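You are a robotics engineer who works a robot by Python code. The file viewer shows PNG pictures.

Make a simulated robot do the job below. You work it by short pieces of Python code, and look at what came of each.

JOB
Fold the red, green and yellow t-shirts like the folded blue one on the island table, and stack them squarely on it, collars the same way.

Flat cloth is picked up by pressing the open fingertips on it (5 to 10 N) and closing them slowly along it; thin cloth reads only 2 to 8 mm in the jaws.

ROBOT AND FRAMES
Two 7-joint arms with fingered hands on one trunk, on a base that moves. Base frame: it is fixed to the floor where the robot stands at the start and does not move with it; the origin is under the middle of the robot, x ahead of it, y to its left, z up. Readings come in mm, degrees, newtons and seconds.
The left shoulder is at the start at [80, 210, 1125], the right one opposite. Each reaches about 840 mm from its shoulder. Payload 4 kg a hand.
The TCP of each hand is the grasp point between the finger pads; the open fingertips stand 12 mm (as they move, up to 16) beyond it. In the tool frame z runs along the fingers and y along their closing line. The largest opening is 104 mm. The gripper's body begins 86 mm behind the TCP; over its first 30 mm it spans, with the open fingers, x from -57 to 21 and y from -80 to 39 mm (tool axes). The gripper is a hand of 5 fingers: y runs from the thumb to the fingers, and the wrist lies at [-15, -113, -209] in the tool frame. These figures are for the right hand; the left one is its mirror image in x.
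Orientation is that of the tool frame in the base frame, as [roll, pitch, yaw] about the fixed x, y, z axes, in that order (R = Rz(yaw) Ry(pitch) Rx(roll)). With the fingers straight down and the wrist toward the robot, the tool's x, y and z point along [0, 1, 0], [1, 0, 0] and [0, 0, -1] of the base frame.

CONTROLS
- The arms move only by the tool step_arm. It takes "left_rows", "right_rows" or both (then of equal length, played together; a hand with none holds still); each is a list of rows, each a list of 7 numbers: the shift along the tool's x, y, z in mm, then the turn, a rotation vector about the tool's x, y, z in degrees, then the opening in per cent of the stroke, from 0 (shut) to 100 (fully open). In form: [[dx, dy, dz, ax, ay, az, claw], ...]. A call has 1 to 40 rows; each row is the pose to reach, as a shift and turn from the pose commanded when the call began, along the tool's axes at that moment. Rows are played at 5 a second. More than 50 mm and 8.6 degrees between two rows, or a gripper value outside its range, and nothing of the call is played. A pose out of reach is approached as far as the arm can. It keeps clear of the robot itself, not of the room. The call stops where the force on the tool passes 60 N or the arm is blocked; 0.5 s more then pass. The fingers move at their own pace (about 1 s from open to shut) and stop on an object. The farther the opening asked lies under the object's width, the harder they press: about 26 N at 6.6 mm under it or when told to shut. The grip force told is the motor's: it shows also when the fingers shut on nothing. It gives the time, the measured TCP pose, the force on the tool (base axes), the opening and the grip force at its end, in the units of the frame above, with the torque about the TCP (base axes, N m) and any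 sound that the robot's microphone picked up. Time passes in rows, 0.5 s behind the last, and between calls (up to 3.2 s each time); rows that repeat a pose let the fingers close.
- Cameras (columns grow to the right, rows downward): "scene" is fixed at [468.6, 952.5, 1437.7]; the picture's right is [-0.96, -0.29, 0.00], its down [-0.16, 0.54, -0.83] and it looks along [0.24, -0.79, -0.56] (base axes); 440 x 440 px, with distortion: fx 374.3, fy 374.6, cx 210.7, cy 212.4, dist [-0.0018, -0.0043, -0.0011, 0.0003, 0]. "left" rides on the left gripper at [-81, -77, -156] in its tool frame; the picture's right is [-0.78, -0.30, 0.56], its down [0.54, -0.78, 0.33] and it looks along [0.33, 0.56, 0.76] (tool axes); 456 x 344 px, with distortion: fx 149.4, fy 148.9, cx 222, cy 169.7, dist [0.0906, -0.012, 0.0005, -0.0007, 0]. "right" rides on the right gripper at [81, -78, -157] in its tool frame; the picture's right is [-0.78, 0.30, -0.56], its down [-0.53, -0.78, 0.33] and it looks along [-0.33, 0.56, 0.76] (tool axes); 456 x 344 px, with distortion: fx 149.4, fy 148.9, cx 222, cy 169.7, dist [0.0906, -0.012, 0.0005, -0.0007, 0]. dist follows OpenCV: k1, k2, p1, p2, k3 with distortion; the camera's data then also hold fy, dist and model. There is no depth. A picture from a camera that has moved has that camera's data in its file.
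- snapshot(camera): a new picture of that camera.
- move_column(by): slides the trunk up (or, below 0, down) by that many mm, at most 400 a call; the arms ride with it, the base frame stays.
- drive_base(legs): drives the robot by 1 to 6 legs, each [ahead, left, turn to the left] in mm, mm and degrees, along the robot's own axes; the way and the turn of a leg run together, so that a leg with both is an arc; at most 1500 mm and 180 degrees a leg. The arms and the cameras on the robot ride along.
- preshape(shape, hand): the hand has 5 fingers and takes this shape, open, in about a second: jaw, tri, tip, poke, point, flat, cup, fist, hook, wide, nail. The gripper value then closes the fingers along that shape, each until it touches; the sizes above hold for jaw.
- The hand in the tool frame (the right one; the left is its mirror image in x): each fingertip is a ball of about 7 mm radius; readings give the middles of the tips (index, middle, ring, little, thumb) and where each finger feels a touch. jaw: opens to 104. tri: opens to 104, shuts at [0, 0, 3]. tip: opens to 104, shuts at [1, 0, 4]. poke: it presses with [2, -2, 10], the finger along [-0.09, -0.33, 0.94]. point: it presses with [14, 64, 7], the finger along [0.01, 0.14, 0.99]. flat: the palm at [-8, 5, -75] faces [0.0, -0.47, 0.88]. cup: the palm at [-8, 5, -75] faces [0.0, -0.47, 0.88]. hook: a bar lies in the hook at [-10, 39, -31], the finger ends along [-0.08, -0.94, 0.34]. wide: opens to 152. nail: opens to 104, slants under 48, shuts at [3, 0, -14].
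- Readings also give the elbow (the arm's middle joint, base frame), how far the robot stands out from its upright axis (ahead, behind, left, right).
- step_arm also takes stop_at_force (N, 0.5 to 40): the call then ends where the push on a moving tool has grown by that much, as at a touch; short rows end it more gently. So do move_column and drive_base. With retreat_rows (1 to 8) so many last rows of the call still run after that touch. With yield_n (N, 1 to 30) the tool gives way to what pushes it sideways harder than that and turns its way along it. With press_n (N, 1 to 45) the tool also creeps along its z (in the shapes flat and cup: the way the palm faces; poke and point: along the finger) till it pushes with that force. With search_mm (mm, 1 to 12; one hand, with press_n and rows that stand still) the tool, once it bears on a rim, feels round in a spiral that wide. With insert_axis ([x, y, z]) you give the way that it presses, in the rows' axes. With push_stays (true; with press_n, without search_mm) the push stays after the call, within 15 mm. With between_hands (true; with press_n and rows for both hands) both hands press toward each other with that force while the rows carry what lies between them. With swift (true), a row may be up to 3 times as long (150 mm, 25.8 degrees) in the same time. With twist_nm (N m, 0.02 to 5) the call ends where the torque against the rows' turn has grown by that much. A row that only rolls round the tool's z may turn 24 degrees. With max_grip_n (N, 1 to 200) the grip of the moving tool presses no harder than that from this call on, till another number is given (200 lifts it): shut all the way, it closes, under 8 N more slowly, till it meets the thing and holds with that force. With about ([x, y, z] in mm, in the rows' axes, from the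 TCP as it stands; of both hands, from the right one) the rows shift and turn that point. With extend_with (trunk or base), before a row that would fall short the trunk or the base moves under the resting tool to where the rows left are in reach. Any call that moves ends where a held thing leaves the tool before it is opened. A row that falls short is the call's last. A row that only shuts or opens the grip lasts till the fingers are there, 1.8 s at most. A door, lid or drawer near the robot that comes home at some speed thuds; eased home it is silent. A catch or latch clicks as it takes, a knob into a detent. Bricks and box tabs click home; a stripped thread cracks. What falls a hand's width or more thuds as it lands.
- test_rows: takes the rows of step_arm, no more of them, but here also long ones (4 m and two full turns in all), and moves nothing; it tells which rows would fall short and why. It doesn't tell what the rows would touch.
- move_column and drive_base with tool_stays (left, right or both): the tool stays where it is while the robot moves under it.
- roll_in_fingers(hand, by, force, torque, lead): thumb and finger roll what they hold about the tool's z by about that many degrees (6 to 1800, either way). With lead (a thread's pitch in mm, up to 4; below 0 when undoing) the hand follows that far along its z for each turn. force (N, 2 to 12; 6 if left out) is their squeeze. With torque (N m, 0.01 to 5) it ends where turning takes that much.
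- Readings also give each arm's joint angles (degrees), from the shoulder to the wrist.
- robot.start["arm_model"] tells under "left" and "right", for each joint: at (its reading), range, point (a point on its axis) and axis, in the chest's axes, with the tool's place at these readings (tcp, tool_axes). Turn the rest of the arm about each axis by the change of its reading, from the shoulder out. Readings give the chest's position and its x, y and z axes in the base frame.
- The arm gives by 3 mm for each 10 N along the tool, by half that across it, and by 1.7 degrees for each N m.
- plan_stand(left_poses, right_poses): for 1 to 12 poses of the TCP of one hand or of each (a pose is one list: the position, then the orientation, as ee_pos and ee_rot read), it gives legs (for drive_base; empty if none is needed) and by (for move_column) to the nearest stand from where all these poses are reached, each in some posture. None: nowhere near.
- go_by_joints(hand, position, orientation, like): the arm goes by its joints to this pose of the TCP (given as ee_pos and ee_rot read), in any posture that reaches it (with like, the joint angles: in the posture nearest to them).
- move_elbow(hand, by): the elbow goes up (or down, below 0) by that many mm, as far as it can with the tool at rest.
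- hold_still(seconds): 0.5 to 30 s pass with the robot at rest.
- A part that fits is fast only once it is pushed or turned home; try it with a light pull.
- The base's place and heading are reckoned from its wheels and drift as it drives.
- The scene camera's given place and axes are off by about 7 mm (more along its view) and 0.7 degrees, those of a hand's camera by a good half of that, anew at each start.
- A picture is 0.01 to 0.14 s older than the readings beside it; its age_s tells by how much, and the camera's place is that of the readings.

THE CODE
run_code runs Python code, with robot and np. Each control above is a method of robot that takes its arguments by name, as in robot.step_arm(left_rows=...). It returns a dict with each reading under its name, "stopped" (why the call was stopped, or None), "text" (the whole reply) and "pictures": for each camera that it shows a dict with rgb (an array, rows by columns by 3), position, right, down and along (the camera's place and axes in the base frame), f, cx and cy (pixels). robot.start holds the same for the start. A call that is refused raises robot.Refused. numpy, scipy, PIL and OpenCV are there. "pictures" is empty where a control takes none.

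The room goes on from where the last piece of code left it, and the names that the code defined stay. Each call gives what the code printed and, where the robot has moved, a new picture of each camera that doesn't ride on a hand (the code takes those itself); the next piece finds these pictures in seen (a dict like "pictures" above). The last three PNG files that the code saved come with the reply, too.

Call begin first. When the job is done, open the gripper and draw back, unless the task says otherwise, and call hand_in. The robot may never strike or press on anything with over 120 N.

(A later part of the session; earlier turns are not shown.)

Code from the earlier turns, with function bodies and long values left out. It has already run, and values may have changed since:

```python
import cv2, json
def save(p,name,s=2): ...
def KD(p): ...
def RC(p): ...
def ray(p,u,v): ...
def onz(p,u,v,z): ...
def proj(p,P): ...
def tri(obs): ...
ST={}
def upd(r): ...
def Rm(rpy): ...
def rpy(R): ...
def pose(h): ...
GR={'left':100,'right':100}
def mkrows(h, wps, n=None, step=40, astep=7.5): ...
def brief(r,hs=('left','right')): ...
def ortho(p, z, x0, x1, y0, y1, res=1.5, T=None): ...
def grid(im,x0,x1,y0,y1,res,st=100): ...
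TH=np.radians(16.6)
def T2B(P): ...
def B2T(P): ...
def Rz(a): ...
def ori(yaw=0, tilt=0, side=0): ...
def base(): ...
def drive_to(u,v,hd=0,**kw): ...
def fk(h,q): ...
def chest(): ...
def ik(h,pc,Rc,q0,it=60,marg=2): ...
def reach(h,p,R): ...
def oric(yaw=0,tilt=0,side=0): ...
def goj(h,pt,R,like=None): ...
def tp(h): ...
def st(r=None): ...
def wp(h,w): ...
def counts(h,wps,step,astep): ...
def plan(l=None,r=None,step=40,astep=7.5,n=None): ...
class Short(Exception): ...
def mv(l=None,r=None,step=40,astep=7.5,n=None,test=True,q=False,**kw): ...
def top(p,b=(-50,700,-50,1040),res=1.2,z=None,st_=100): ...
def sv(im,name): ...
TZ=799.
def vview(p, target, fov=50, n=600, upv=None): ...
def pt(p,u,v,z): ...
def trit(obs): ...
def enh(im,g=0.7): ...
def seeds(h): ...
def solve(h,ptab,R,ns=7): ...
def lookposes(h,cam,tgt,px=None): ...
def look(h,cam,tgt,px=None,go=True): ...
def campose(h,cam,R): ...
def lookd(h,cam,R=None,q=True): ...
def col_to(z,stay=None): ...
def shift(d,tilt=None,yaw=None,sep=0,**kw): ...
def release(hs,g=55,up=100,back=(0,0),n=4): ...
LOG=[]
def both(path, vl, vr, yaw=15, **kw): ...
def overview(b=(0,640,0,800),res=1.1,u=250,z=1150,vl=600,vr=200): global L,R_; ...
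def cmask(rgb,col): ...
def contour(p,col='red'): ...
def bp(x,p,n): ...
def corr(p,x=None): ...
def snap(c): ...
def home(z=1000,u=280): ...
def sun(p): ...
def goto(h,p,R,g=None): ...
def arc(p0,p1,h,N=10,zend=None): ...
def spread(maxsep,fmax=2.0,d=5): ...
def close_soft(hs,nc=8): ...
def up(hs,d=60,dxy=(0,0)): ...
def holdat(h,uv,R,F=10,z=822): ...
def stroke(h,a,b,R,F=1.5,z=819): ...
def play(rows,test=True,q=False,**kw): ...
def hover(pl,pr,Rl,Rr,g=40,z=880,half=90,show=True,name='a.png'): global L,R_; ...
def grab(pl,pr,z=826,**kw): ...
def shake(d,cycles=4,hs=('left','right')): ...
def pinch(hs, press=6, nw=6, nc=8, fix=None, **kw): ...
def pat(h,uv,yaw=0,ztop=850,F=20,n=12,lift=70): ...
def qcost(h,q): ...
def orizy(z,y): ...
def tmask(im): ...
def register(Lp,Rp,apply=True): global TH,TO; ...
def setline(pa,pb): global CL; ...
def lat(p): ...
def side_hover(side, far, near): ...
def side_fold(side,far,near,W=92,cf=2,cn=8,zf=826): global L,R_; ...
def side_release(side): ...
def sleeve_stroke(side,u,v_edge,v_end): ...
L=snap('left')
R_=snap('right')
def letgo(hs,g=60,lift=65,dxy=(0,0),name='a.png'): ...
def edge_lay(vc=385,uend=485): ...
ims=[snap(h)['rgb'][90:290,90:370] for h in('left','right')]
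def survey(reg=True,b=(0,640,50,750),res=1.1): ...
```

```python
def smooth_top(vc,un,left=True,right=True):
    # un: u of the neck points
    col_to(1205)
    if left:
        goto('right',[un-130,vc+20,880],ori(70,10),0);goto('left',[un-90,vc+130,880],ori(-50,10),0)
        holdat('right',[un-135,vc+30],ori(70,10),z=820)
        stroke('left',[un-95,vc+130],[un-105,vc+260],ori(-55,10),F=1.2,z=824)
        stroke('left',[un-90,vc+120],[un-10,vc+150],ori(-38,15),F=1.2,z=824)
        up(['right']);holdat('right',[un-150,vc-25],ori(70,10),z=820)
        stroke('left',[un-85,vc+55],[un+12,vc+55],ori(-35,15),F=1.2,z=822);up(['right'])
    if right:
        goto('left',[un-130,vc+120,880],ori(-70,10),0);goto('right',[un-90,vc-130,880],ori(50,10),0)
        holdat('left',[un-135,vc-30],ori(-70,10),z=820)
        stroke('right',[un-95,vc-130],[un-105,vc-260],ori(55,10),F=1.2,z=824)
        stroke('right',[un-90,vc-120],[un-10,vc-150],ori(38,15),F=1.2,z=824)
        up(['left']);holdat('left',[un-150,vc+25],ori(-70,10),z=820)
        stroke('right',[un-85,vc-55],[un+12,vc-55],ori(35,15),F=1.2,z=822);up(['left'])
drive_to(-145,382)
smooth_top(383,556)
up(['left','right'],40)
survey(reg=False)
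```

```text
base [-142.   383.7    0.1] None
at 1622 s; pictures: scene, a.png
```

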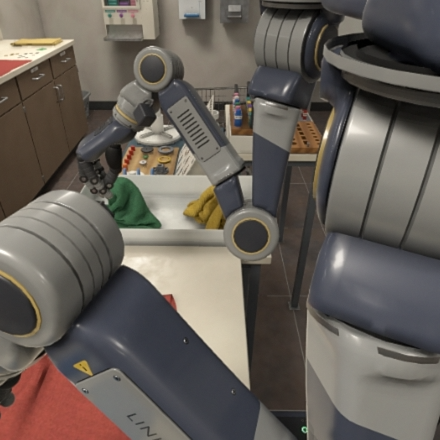

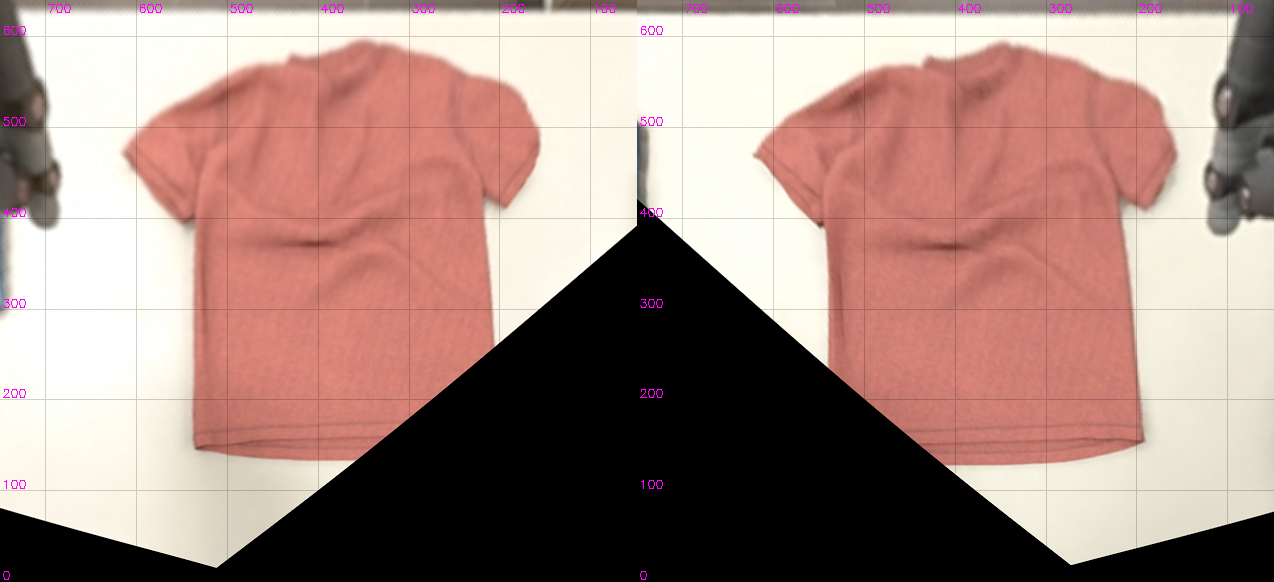

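```python
setline([150,364],[585,385]);col_to(1230)
side_hover(1,[460,591],[160,530])
```

```text
at 1639 s; pictures: scene, a.png
```

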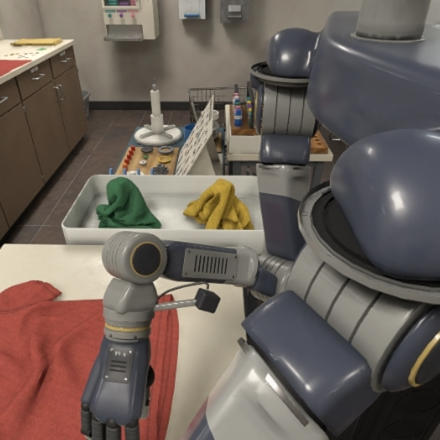

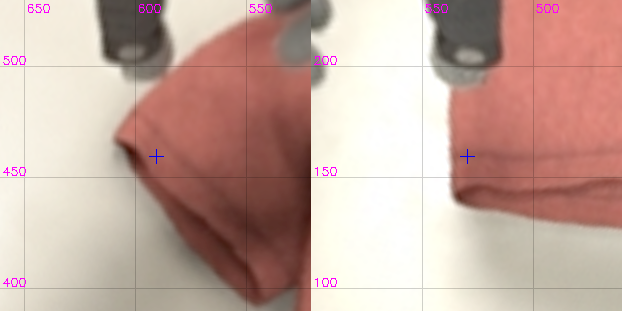

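```python
mv(l=[(None,None,30)],r=[(None,None,30)],n=[1],q=True,test=False,max_grip_n=14)
side_fold(1,[466,577],[155,530])
```

```text
pinched [('l', array([469., 563., 813.]), 8.0, 6.1), ('r', array([153., 519., 811.]), 7.4, 6.4)]
left d 176 land [475. 392.]
right d 144 land [160. 421.]
  l [476.5 392.  822.1] F [-0.3, 0.1, 0.2] open 2.6 grip 13.6 q [ -5  66 -57  22  73 -66 -61]
  r [160.6 420.1 819.5] F [0.4, -0.1, -0.2] open 5.8 grip 14.1 q [-80 -18  48 105  61 -58 -62]
at 1652 s; pictures: scene, a.png
```

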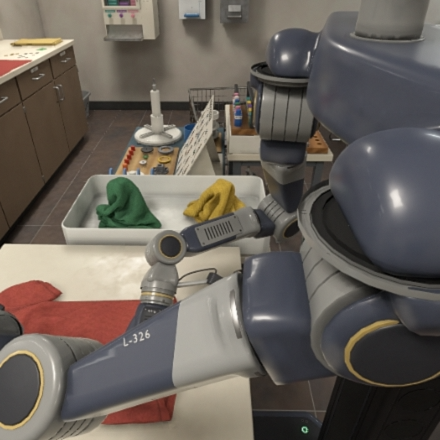

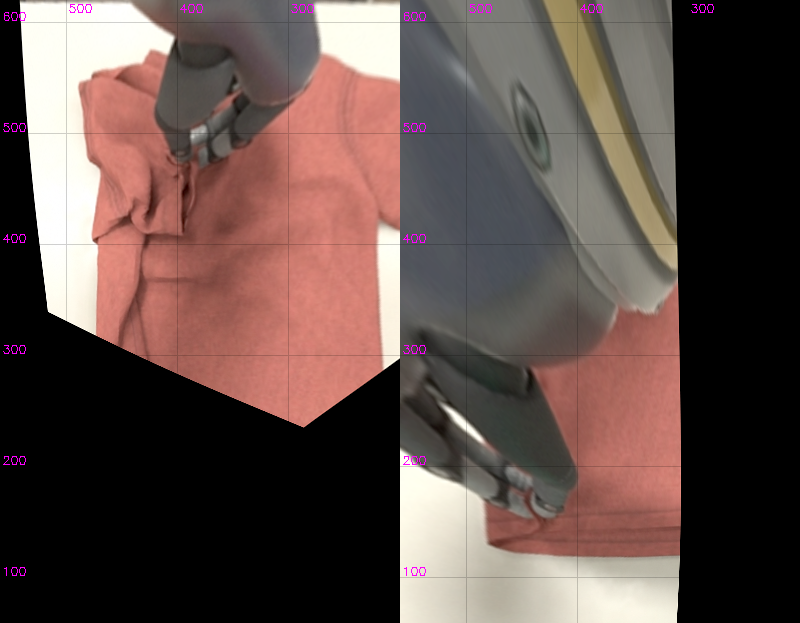

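```python
mv(l=[([478,370,826],None)],n=[5],q=True,test=False)
letgo(['left','right'],g=55,lift=100,dxy={'left':(-20,-15),'right':(0,-20)})
```

```text
at 1659 s; pictures: scene, a.png
```

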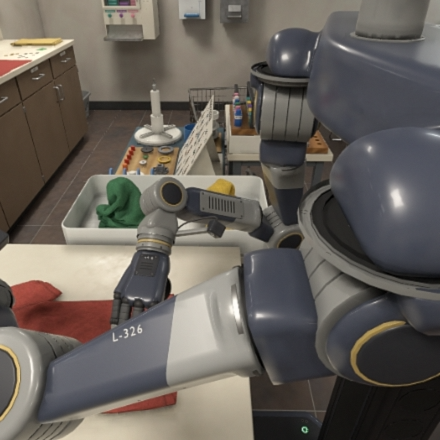

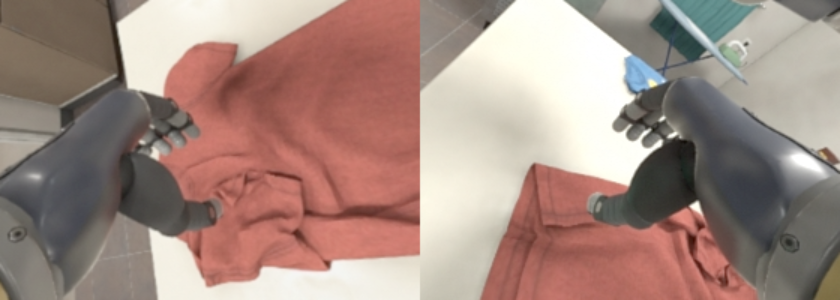

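```python
survey(reg=False,b=(80,630,100,540),res=.85)
```

```text
at 1667 s; pictures: scene, a.png
```

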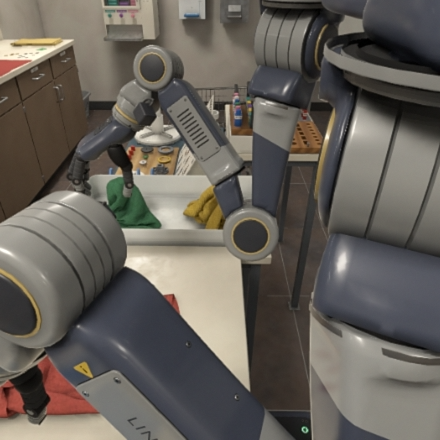

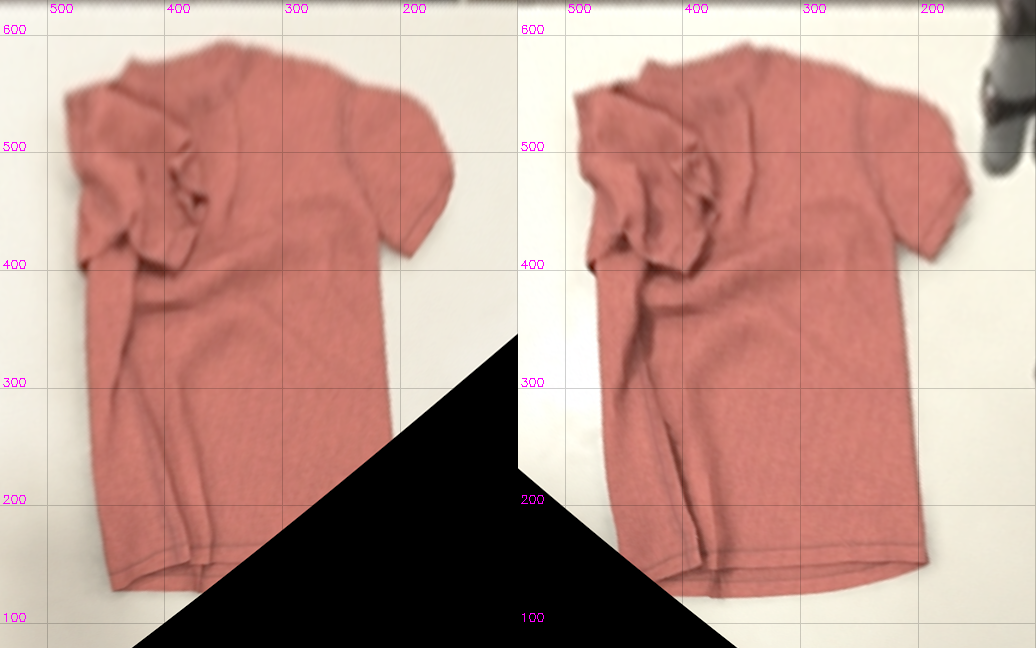

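```python
col_to(1230)
def sleeve_stroke(side,u,v_edge,v_end,start=72,du=-10,z=828):
    a=CL[3];hf,hn=('left','right') if side>0 else ('right','left')
    pf=[u,v_edge-side*12,885];pn=[u,v_edge-side*85,885];Rf=ori(a-side*70,20);Rn=ori(a+side*70,20)
    try: mv(**{hf[0]:[(pf,Rf,0)],hn[0]:[(pn,Rn,0)]},q=True)
    except Short: goto(hn,[u,v_edge-side*200,900],Rn,0);goto(hf,pf,Rf,0);goto(hn,pn,Rn,0)
    holdat(hf,pf,Rf,z=z+2,F=8)
    stroke(hn,[u-3,v_edge-side*start],[u+du,v_end],Rn,F=1.2,z=z)
    up([hf])
sleeve_stroke(1,470,474,320,start=62)
sleeve_stroke(1,340,466,340,start=48,du=0,z=824)
up(['left','right'],30)
survey(reg=False,b=(80,630,100,540),res=.85)
```

```text
at 1707 s; pictures: scene, a.png
```

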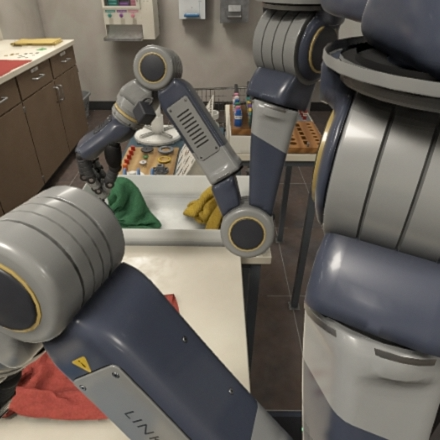

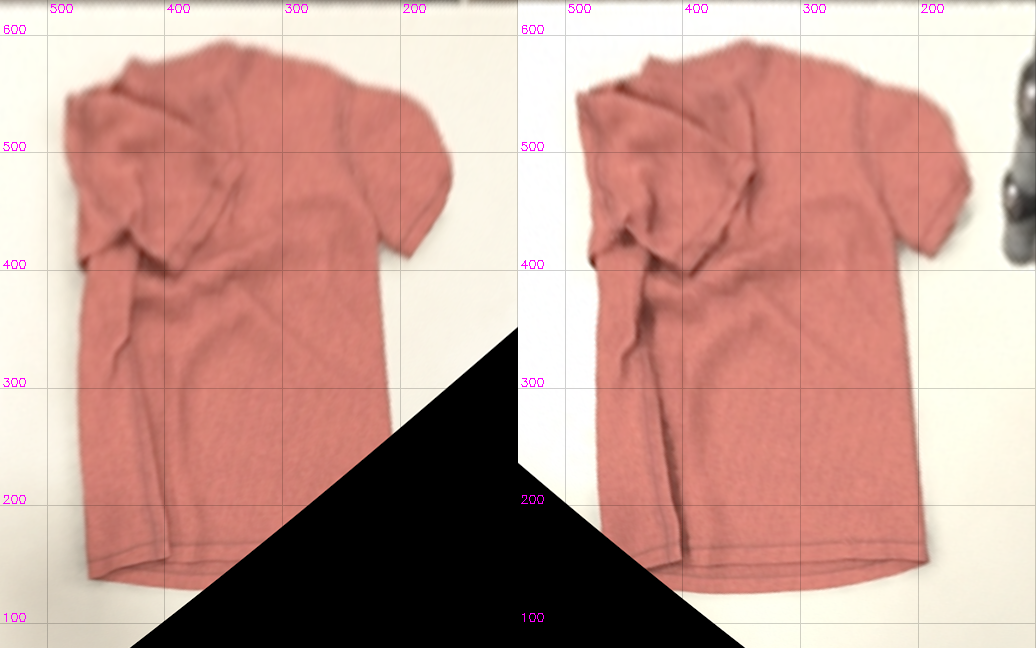

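```python
setline([137,369.5],[548,390]);col_to(1230)
side_hover(-1,[492,182],[165,200])
side_fold(-1,[492,182],[165,200],cn=6,zf=830)
```

```text
pinched [('l', array([162., 211., 811.]), 10.0, 7.3), ('r', array([495., 196., 813.]), 10.6, 5.4)]
right d 183 land [482. 382.]
left d 149 land [159. 323.]
  l [156.4 323.6 819.4] F [-0.3, 0.5, -0.1] open 8.6 grip 14.0 q [  73   29 -126  106   54  -37  -37]
  r [481.5 382.  824.6] F [-0.9, 0.1, 1.4] open 9.6 grip 13.8 q [-18  67  33  13  -6 -72 -78]
at 1736 s; pictures: scene, a.png
```

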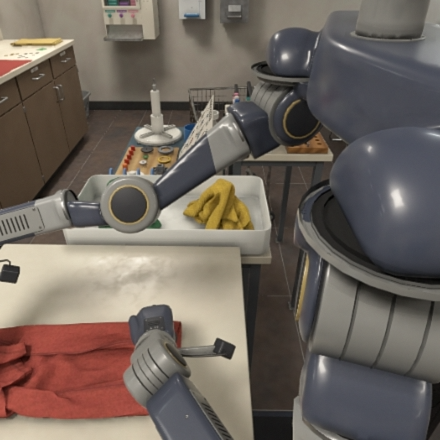

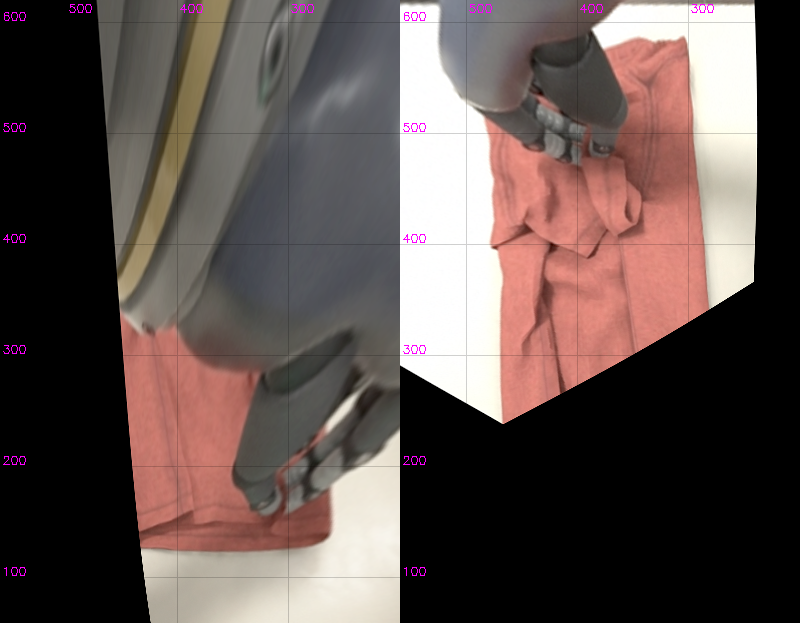

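```python
mv(l=[([158,346,825],None)],r=[([482,386,828],None)],n=[5],q=True,test=False)
letgo(['left','right'],g=55,lift=100,dxy={'right':(-20,15),'left':(0,20)})
```

```text
at 1741 s; pictures: scene, a.png
```

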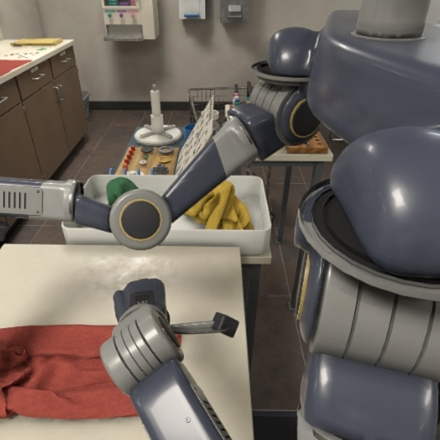

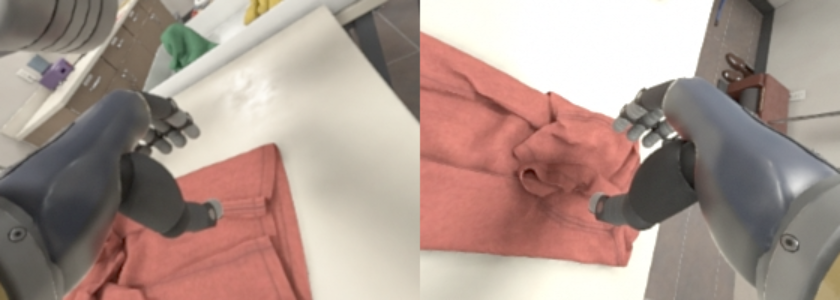

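```python
up(['left','right'],30)
goto('left',[420,560,930],ori(-60,20),0)
sleeve_stroke(-1,485,296,462,start=62,z=832)
up(['left','right'],30)
survey(reg=False,b=(80,630,220,540),res=.85)
```

```text
at 1772 s; pictures: scene, a.png
```

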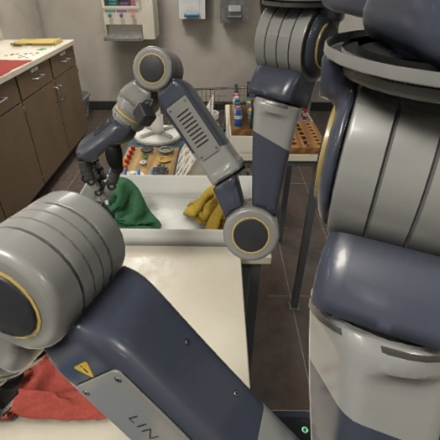

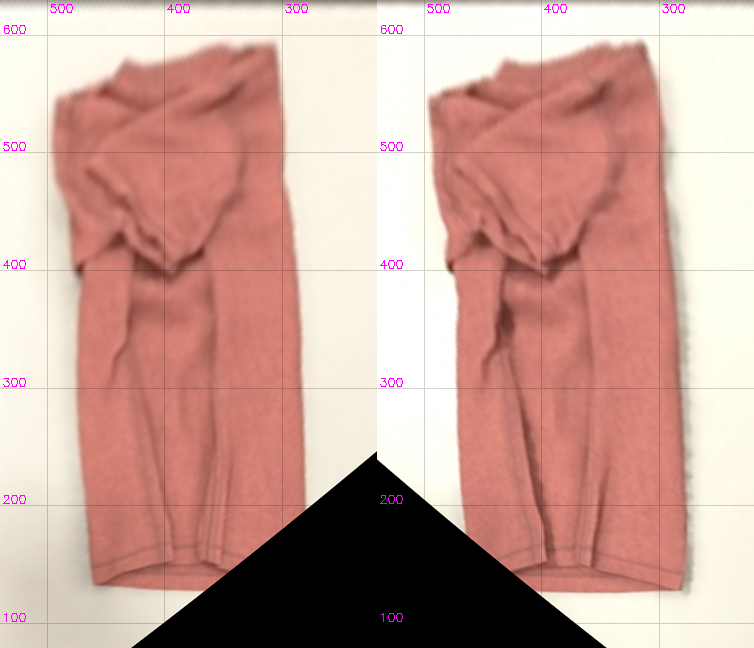

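```python
def shapes(s,hs=('left','right')):
    for h in hs: upd(robot.preshape(shape=s,hand=h));GR[h]=100
def pat2(pl,pr,yaw=12,ztop=845,F=18,n=12,lift=55,first=False):
    W={};
    for h,p,y in(('left',pl,-yaw),('right',pr,yaw)):
        if p is None: continue
        hd=np.array([np.cos(np.radians(y)),np.sin(np.radians(y))]);W[h]=(np.array(p)-hd*50,ori(y,30))
    if first:
        for h,(c,R) in W.items(): goto(h,[c[0],c[1],ztop+10],R)
    mv(**{h[0]:[([c[0],c[1],ztop-53+30],R)] for h,(c,R) in W.items()},q=True)
    mv(**{h[0]:[([c[0],c[1],ztop-53],R)] for h,(c,R) in W.items()},q=True,step=15,test=False)
    mv(**{h[0]:[(None,None)] for h in W},n=[n],press_n=F,test=False,q=True)
    print('pat',[(round(tp(h)[2]+53.5-TZ),ST[h+'_wrist_force'][2]) for h in W],end=' ')
    mv(**{h[0]:[([c[0],c[1],ztop-53+30],R)] for h,(c,R) in W.items()},q=True,test=False,step=20)
col_to(1250);shapes('flat')
pat2([545,480],[560,315],first=True)
pat2([440,470],[450,305])
drive_to(-300,383)
pat2([330,462],[330,296],ztop=835)
pat2([190,455],[190,290],ztop=835)
up(['left','right'],110);shapes('jaw')
drive_to(-150,390)
survey(reg=False,b=(80,630,220,540),res=.85)
```

```text
pat [(-2, 22.8), (-1, 20.5)] pat [(0, 16.8), (-1, 16.8)] base [-296.4  381.2    0.3] None
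pat [(-2, 11.8), (0, 19.4)] pat [(-5, 17.2), (-5, 16.0)] base [-152.4  392.9    0. ] None
at 1823 s; pictures: scene, a.png
```

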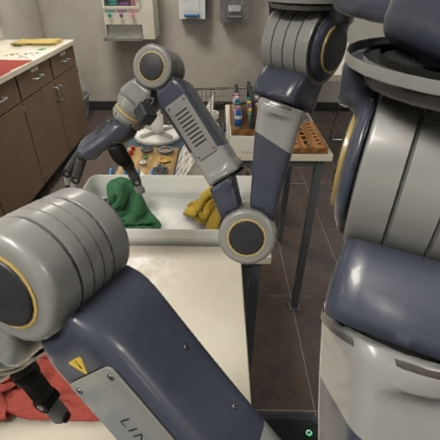

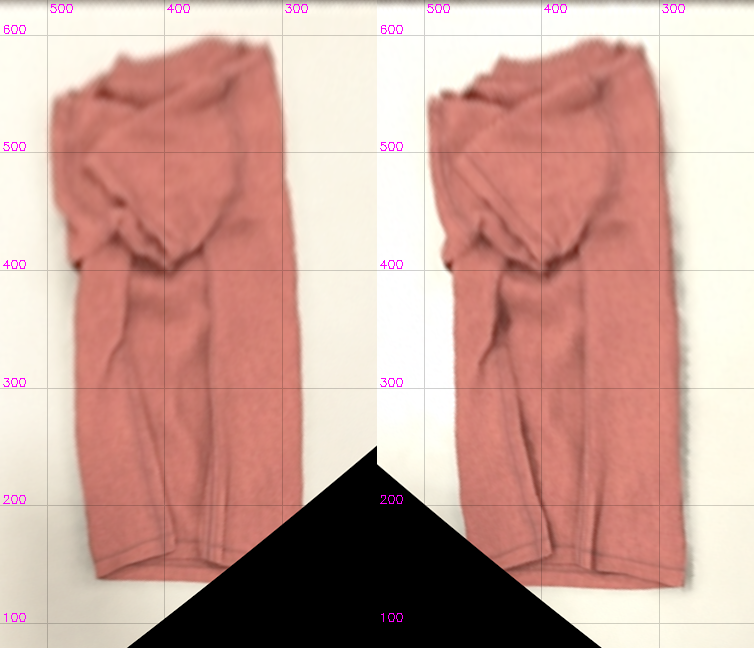

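```python
col_to(1230)
goto('left',[530,472,900],ori(-20,5),48)
goto('right',[330,440,890],ori(70,10),0)
grab([530,472],None,z=832,nw=8,press=8,nc=9)
holdat('right',[330,445],ori(70,10),z=826,F=10)
mv(l=[(tp('left')+[0,0,18],None)],q=True,test=False)
for i in range(6):
    mv(l=[(tp('left')+[8,0,0],None)],n=[2],q=True,test=False);r=upd(robot.hold_still(seconds=.6))
    F=Rz(-np.degrees(TH))@np.array(r.get('left_mean force',r['left_wrist_force']));print(tp('left').round(),F.round(1))
    if F[0]<-1.5: break
up(['right'],80);mv(r=[([450,290,920],ori(25,5),48)],q=True)
R_=snap('right');sv(enh(top(R_,(300,640,250,540),.7,z=TZ+8,st_=50)),'a.png')
```

```text
pinched [('l', array([535., 472., 810.]), 13.4, 8.5)]
[541. 472. 823.] [-0.5 -0.1 -0.2]
[548. 472. 823.] [-1.   0.1  0.2]
[556. 472. 823.] [-1.4  0.2  0.1]
[565. 473. 823.] [-2.5 -0.3 -0.2]
at 1860 s; pictures: scene, a.png
```

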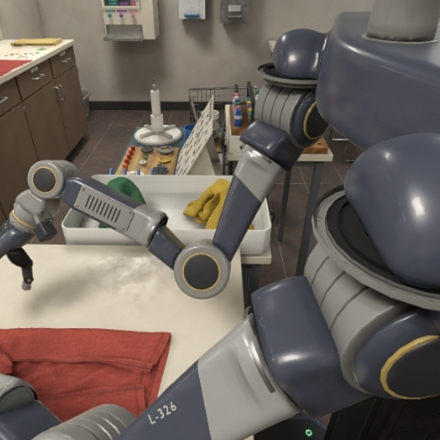

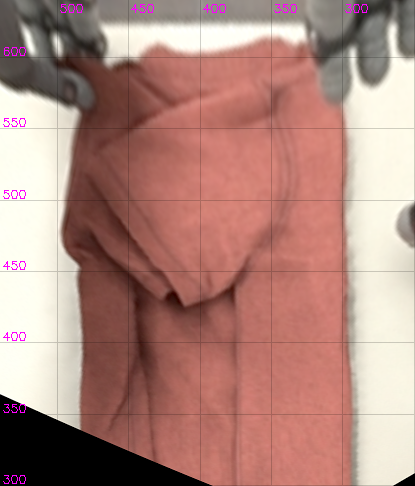

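```python
r=upd(robot.drive_base(legs=[[45,0,0]],tool_stays='left'));st(r)
hover(None,[582,330],None,ori(20,5),g=48,z=900,half=60)
grab(None,[582,330],z=832,nw=8,press=8,nc=9)
a,b=tp('left'),tp('right')
mv(l=[([548,a[1],865],None),([500,a[1]-3,925],None)],r=[([560,b[1],865],None),([508,b[1]+2,925],None)],step=12)
L=snap('left');R_=snap('right');sv(enh(np.hstack([L['rgb'],R_['rgb']])),'b.png')
```

```text
l [565.3 472.6 821.8] F [-0.3, 0.2, 0.4] open 12.1 grip 13.8 q [ 14  48 -52  52  31 -46   7]
  r [496.  292.3 917.8] F [-0.5, -0.3, -0.3] open 47.5 grip 0.1 q [-37  43  50  82  -7 -78 -40]
pinched [('r', array([585., 331., 812.]), 12.7, 7.9)]
  l [501.8 469.7 926.3] F [0.2, 0.2, -0.1] open 12.1 grip 13.1 q [ 22  46 -53  82  27 -68  15]
  r [507.3 332.5 921.4] F [-0.2, -0.6, 0.0] open 12.3 grip 13.7 q [-41  45  48  79 -14 -72 -29]
at 1875 s; pictures: scene, a.png, b.png
```

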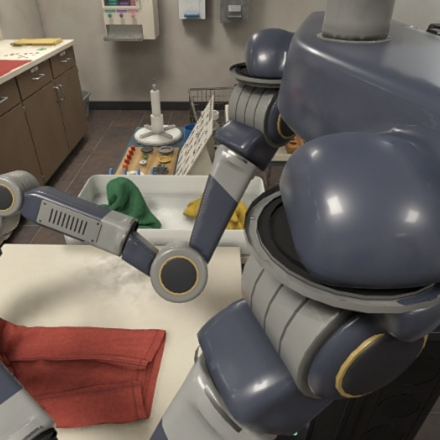

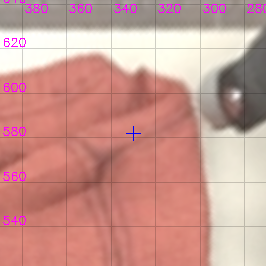

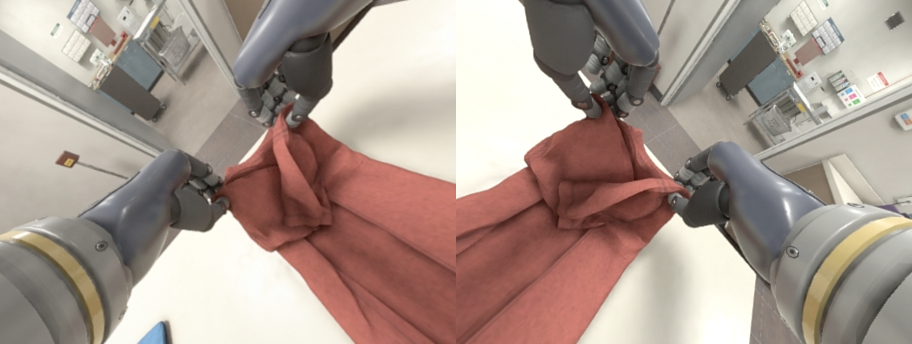

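```python
mv(l=[([440,468,960],ori(-20,8))],r=[([440,332,960],ori(20,8))],step=12,q=True)
r=upd(robot.drive_base(legs=[[-95,0,0]]))
mv(l=[([285,466,930],ori(-20,18)),([245,465,885],ori(-20,22))],r=[([285,329,930],ori(20,18)),([245,328,885],ori(20,22))],step=12)
L=snap('left');R_=snap('right');S=snap('scene');b_=(100,480,240,540);sv(enh(np.hstack([top(L,b_,.8,z=TZ+5,st_=50),top(R_,b_,.8,z=TZ+5,st_=50),top(S,b_,.8,z=TZ+5,st_=50)])),'a.png')
```

```text
l [245.6 464.  885.3] F [0.5, 0.4, 0.3] open 11.9 grip 13.8 q [ 49 -21 -52 116   9 -48 -30]
  r [244.1 326.8 886.6] F [0.7, 0.8, -0.3] open 12.3 grip 14.2 q [-74 -16  46 116  -4 -47  18]
at 1882 s; pictures: scene, a.png
```

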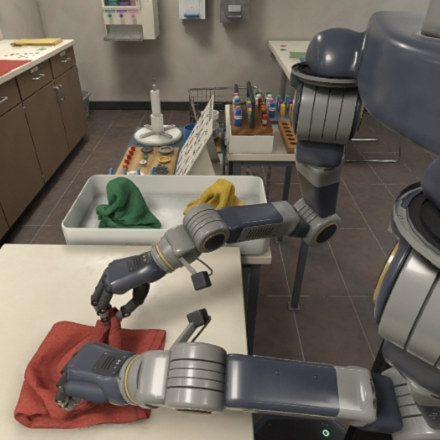

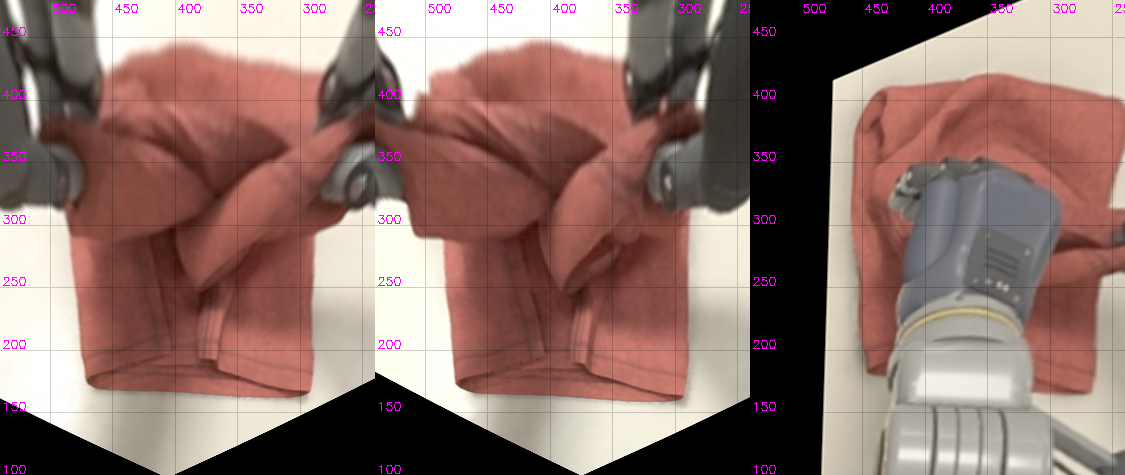

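```python
mv(l=[([240,460,852],ori(-20,25)),([190,453,840],ori(-20,30)),([186,453,832],ori(-20,30))],r=[([240,322,852],ori(20,25)),([186,315,840],ori(20,30)),([182,315,832],ori(20,30))],step=10)
letgo(['left','right'],g=55,lift=100,dxy=(-15,0))
```

```text
l [184.6 455.7 830.3] F [0.6, 0.4, -0.1] open 11.9 grip 14.2 q [ 16 -33 -22 111  34 -19 -51]
  r [181.2 315.  831.4] F [0.7, 0.6, 0.1] open 12.3 grip 13.5 q [-45 -32  11 112 -39 -19  49]
at 1891 s; pictures: scene, a.png
```

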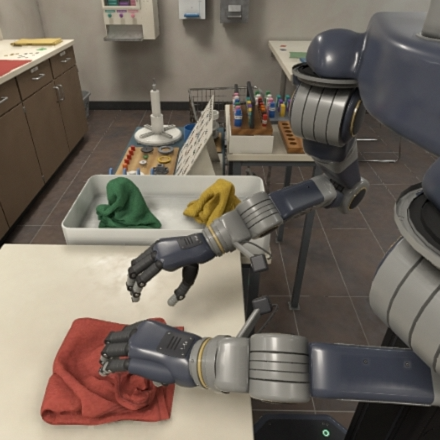

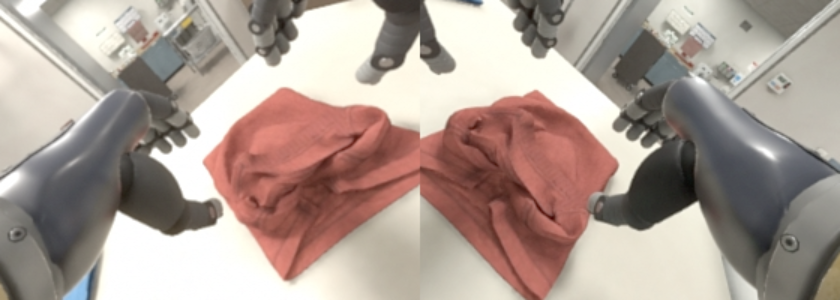

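```python
def pk(u,v,z=950,half=175,zt=22,name='a.png',res=.6):
    global L,R_
    try: mv(l=[([u-40,v+165,z],ori(-20))],r=[([u-40,v-165,z],ori(20))],q=True)
    except Short: goto('left',[u-40,v+165,z],ori(-20));goto('right',[u-40,v-165,z],ori(20))
    L=snap('left');R_=snap('right');b_=(u-half,u+half,v-140,v+140);sv(enh(np.hstack([top(L,b_,res,z=TZ+zt,st_=50),top(R_,b_,res,z=TZ+zt,st_=50)])),name)
col_to(1290);pk(270,385)
```

```text
at 1894 s; pictures: scene, a.png
```

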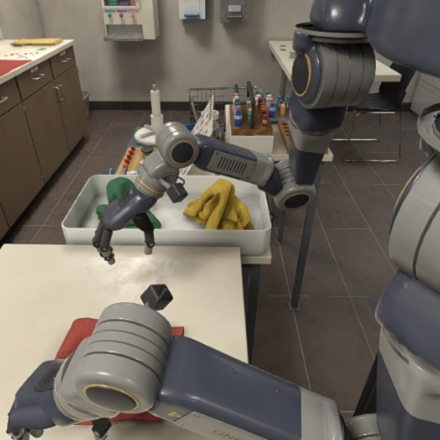

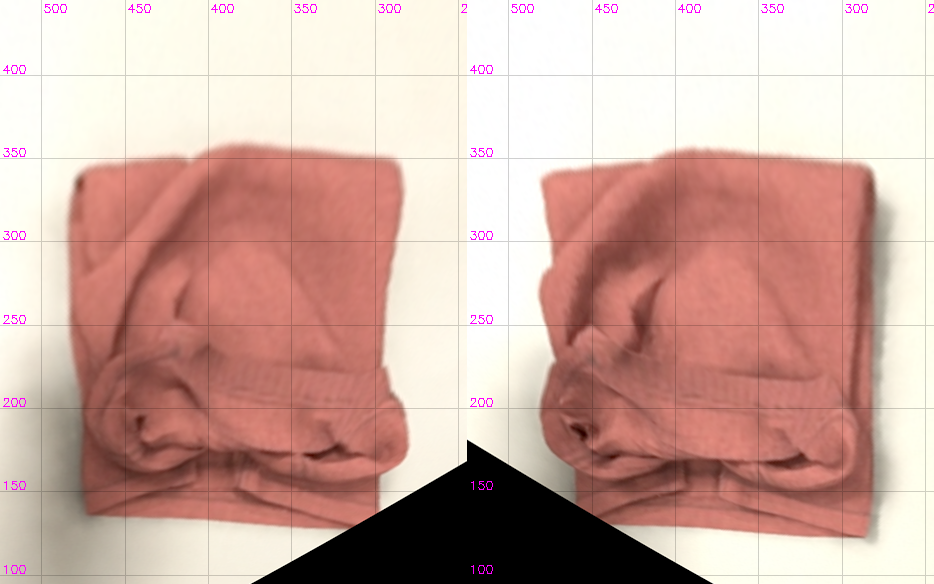

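```python
drive_to(-250,385);col_to(1270)
goto('left',[325,400,900],ori(-75,20),0);goto('right',[245,350,900],ori(75,20),0)
holdat('left',[325,385],ori(-75,20),z=836,F=10)
stroke('right',[245,362],[100,362],ori(75,20),F=1.3,z=838)
up(['left'])
pk(250,385)
```

```text
base [-244.7  388.5    0. ] None
at 1924 s; pictures: scene, a.png
```

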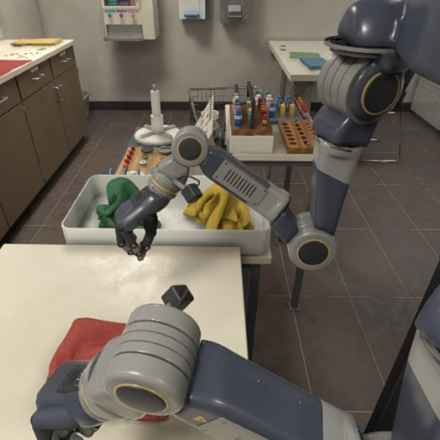

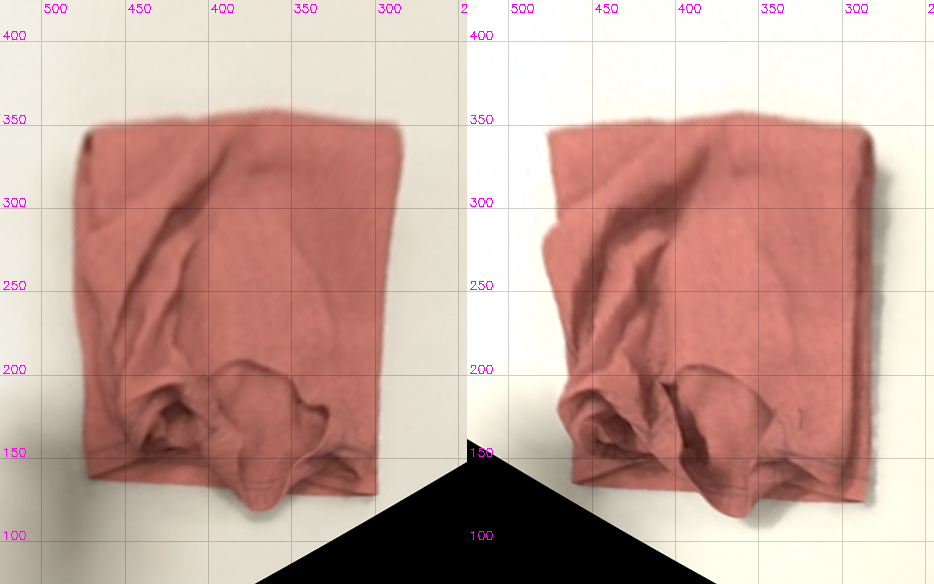

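```python
goto('right',[200,130,980],ori(20,0),50)
goto('left',[172,432,900],ori(-20,5),55)
mv(l=[([172,432,823],None)],step=15,q=True)
close_soft(['left'])
mv(l=[([190,428,900],None),([260,420,980],None)],step=15)
R_=snap('right');sv(enh(vview(R_,[240,400,870],70,450)['rgb']),'a.png')
```

```text
closed [('l', array([171., 431., 823.]), 13.2, 1.0)]
  l [259.9 420.6 979.3] F [0.3, 0.4, -0.9] open 6.0 grip 13.9 q [ 10  28 -40 103   9 -83  15]
  r [200.8 129.  980.8] F [-0.8, 0.5, -0.2] open 50.2 grip 0.0 q [  -8   20   33  114   15 -103  -39]
at 1941 s; pictures: scene, a.png
```

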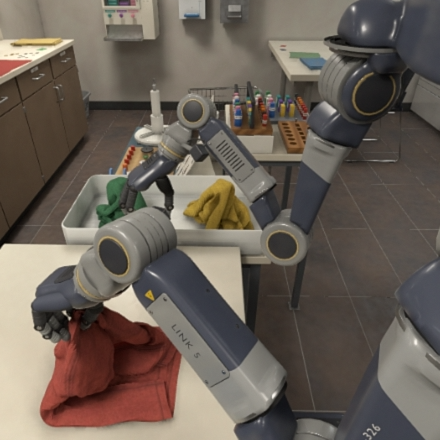

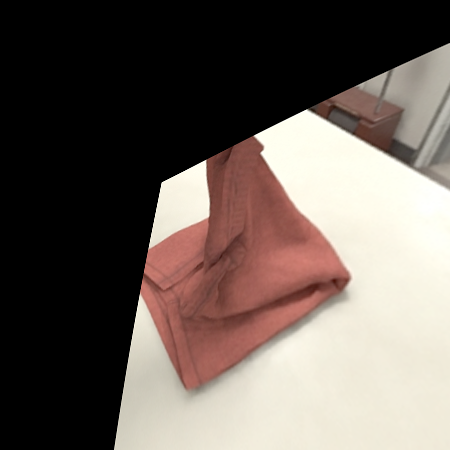

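```python
drive_to(-200,388)
mv(l=[([400,430,950],None),([490,440,860],ori(-20,15)),([500,440,840],None)],step=15)
letgo(['left'],g=60,lift=100,name='b.png')
mv(r=[([230,230,950],ori(10,0))],q=True);R_=snap('right');sv(enh(top(R_,(80,560,230,540),.9,z=TZ+8,st_=50)),'a.png')
```

```text
base [-204.8  385.9   -0.2] None
  l [501.  439.2 838.8] F [-0.8, -0.9, 0.4] open 6.0 grip 13.6 q [  3  44 -34  43  24 -29  -2]
  r [243.4 129.2 978.8] F [0.6, 0.2, -0.9] open 50.3 grip 0.0 q [  -8   20   33  114   15 -104  -39]
at 1954 s; pictures: scene, b.png, a.png
```

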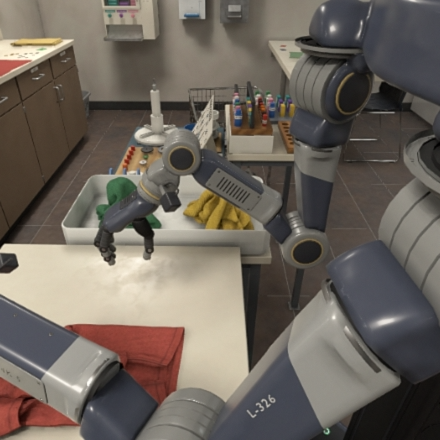

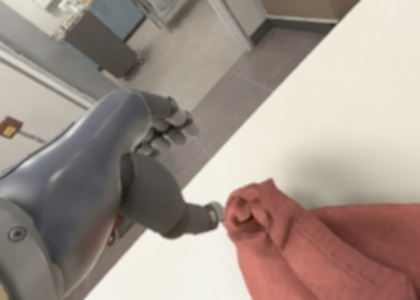

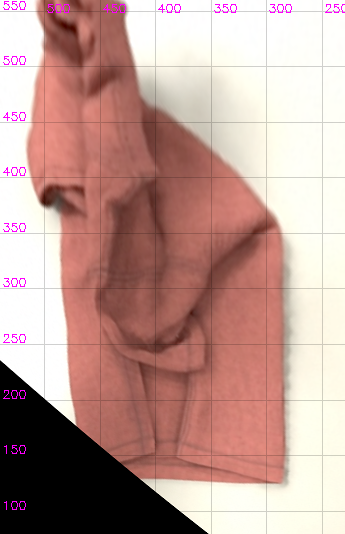

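```python
up(['left'],50);A=snap('left')['rgb'][90:290,90:370];sv(enh(A),'b.png')
m=cmask(A,'red');u_,v_=proj(corr(LOG[-1]),pose('left')[1]@np.array(ST['left_fingertips'][4])+pose('left')[0])[0]
print('red near thumb',m[int(v_-90)-9:int(v_-90)+10,int(u_-90)-9:int(u_-90)+10].mean())
```

```text
red near thumb 0.0
at 1954 s; pictures: scene, b.png
```

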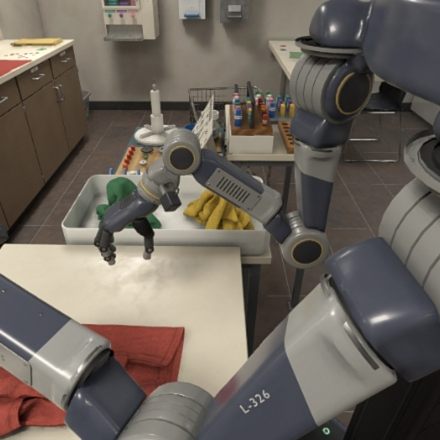

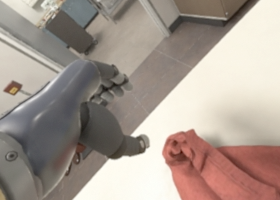

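```python
drive_to(-280,385)
goto('left',[165,460,890],ori(-70,18),0);goto('right',[165,370,890],ori(70,18),0)
holdat('left',[165,452],ori(-70,18),z=822)
stroke('right',[168,386],[160,175],ori(70,18),F=1.5,z=821)
up(['left'])
holdat('right',[160,325],ori(70,18),z=820)
stroke('left',[168,393],[160,580],ori(-70,18),F=1.5,z=821)
up(['right'])
hover([160,530],[155,225],ori(-10,5),ori(10,5),g=42,z=930,half=110)
```

```text
base [-277.1  384.     0.1] None
at 1996 s; pictures: scene, a.png
```

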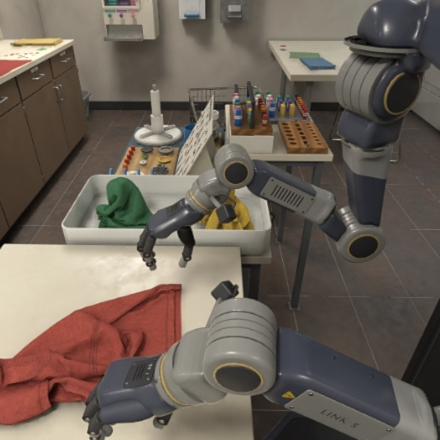

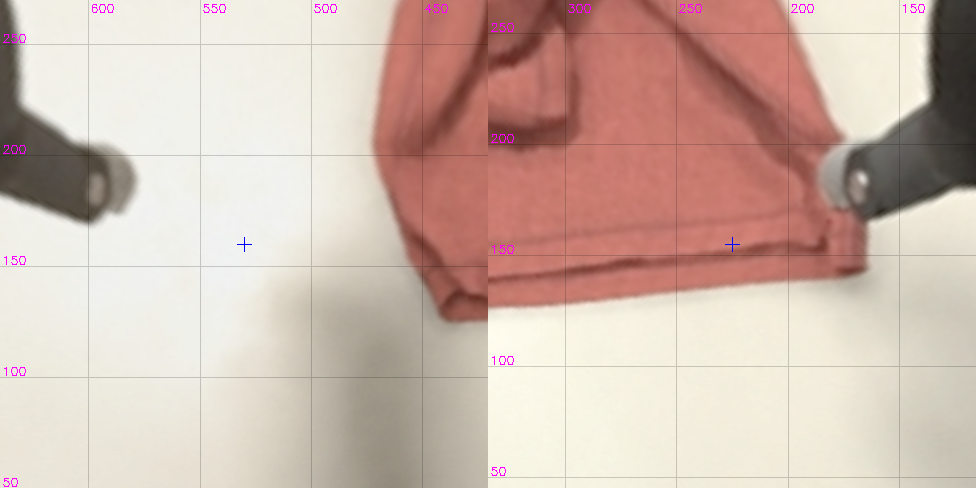

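```python
hover([170,420],None,ori(-10,5),None,g=42,z=930,half=100)
```

```text
at 1998 s; pictures: scene, a.png
```

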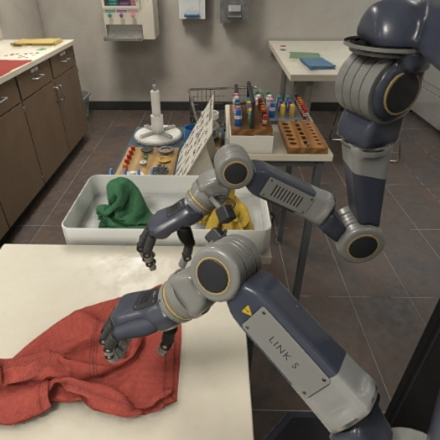

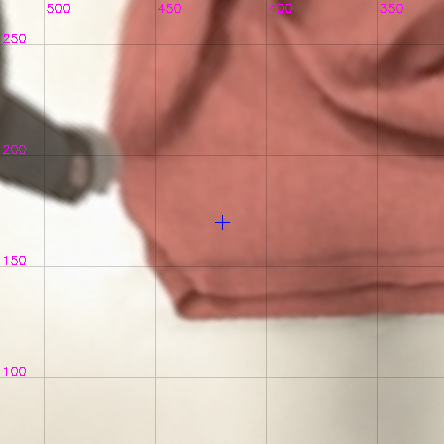

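```python
hover([149,420],[163,186],ori(-10,5),ori(10,5),g=44,z=880,show=False)
grab([149,420],[163,186],z=826,nw=7,press=7)
mv(l=[([230,470,950],ori(-15,10))],r=[([230,235,950],ori(15,10))],step=25)
col_to(1440)
both([(250,1350,40)],500,262,yaw=15,step=35,q=True)
spread(320,0.8,d=6)
shake([55,0,25],6);st()
save(snap('scene'),'a.png',1)
```

```text
pinched [('l', array([150., 420., 812.]), 7.7, 6.4), ('r', array([168., 186., 812.]), 9.3, 7.9)]
  l [232.1 469.3 945.8] F [-0.1, -0.1, 0.2] open 7.2 grip 13.6 q [ 23  16 -43 106   5 -72   9]
  r [230.8 234.1 944.5] F [0.0, -0.9, 0.4] open 7.8 grip 13.7 q [-19  11  19 108   9 -74 -16]
 sep 237 T 0.2; sep 247 T 0.6; sep 259 T 1.7;
  l [ 250.8  512.9 1351.6] F [-0.6, -0.9, -0.7] open 4.5 grip 14.2 q [ 11  28 -15 126  14 -75   0]
  r [ 249.9  251.1 1350.4] F [-0.9, 0.1, -0.3] open 6.8 grip 13.5 q [ -9  27   8 126  13 -77 -10]
at 2025 s; pictures: scene, a.png
```

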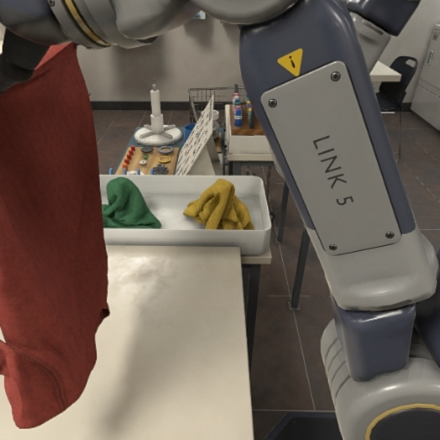

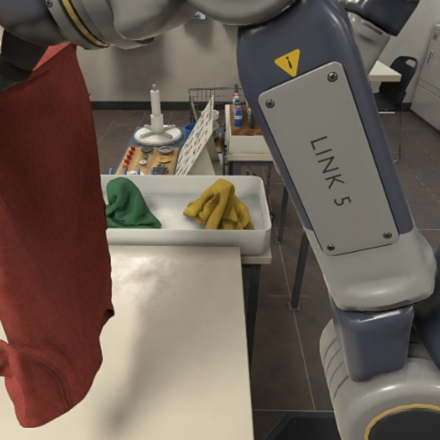

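```python
def hem_lay(vl,vr,vc=385):
    drive_to(-175,vc)
    both([(585,1340,50)],vl,vr,yaw=15,step=25,q=True);upd(robot.hold_still(seconds=1))
    both([(570,1260,42),(450,1130,25),(300,980,10)],vl,vr,yaw=15,step=25,q=True)
    shift([-60,0,-50],q=True);r=upd(robot.drive_base(legs=[[-80,0,0]]))
    both([(120,870,0),(85,828,0)],vl,vr,yaw=15,step=20)
    letgo(['left','right'],lift=120,name='b.png')
hem_lay(510,255)
```

```text
base [-177.6  386.2    0. ] None
  l [ 88.7 510.5 827.3] F [-0.8, 0.2, 0.3] open 3.1 grip 14.1 q [  8 -18 -13  80   8 -25 -18]
  r [ 85.7 253.5 826.8] F [-0.2, 0.1, -0.3] open 6.2 grip 13.9 q [-10 -18  -1  80   5 -25  -8]
at 2051 s; pictures: scene, b.png
```

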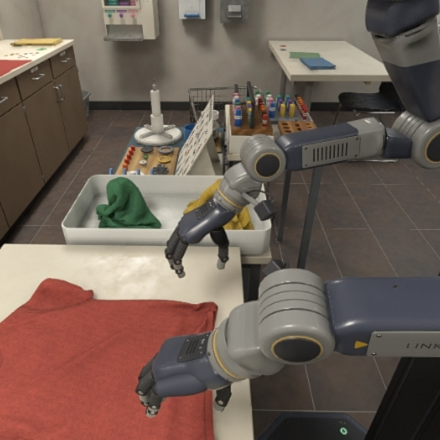

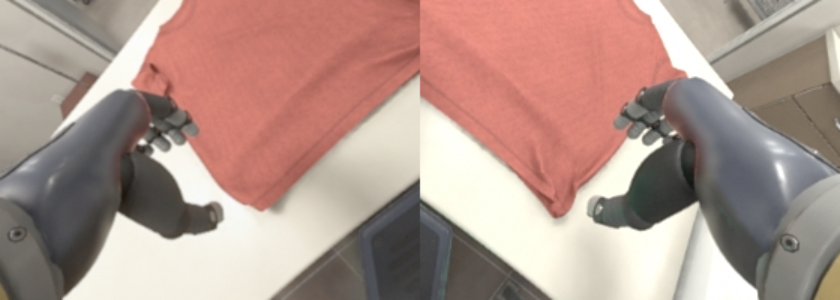

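```python
drive_to(-170,385); survey()
```

```text
base [-169.1  388.4   -0.1] None
far edge angle 0.37, corner (635,22), n 53 20
at 2060 s; pictures: scene, a.png
```

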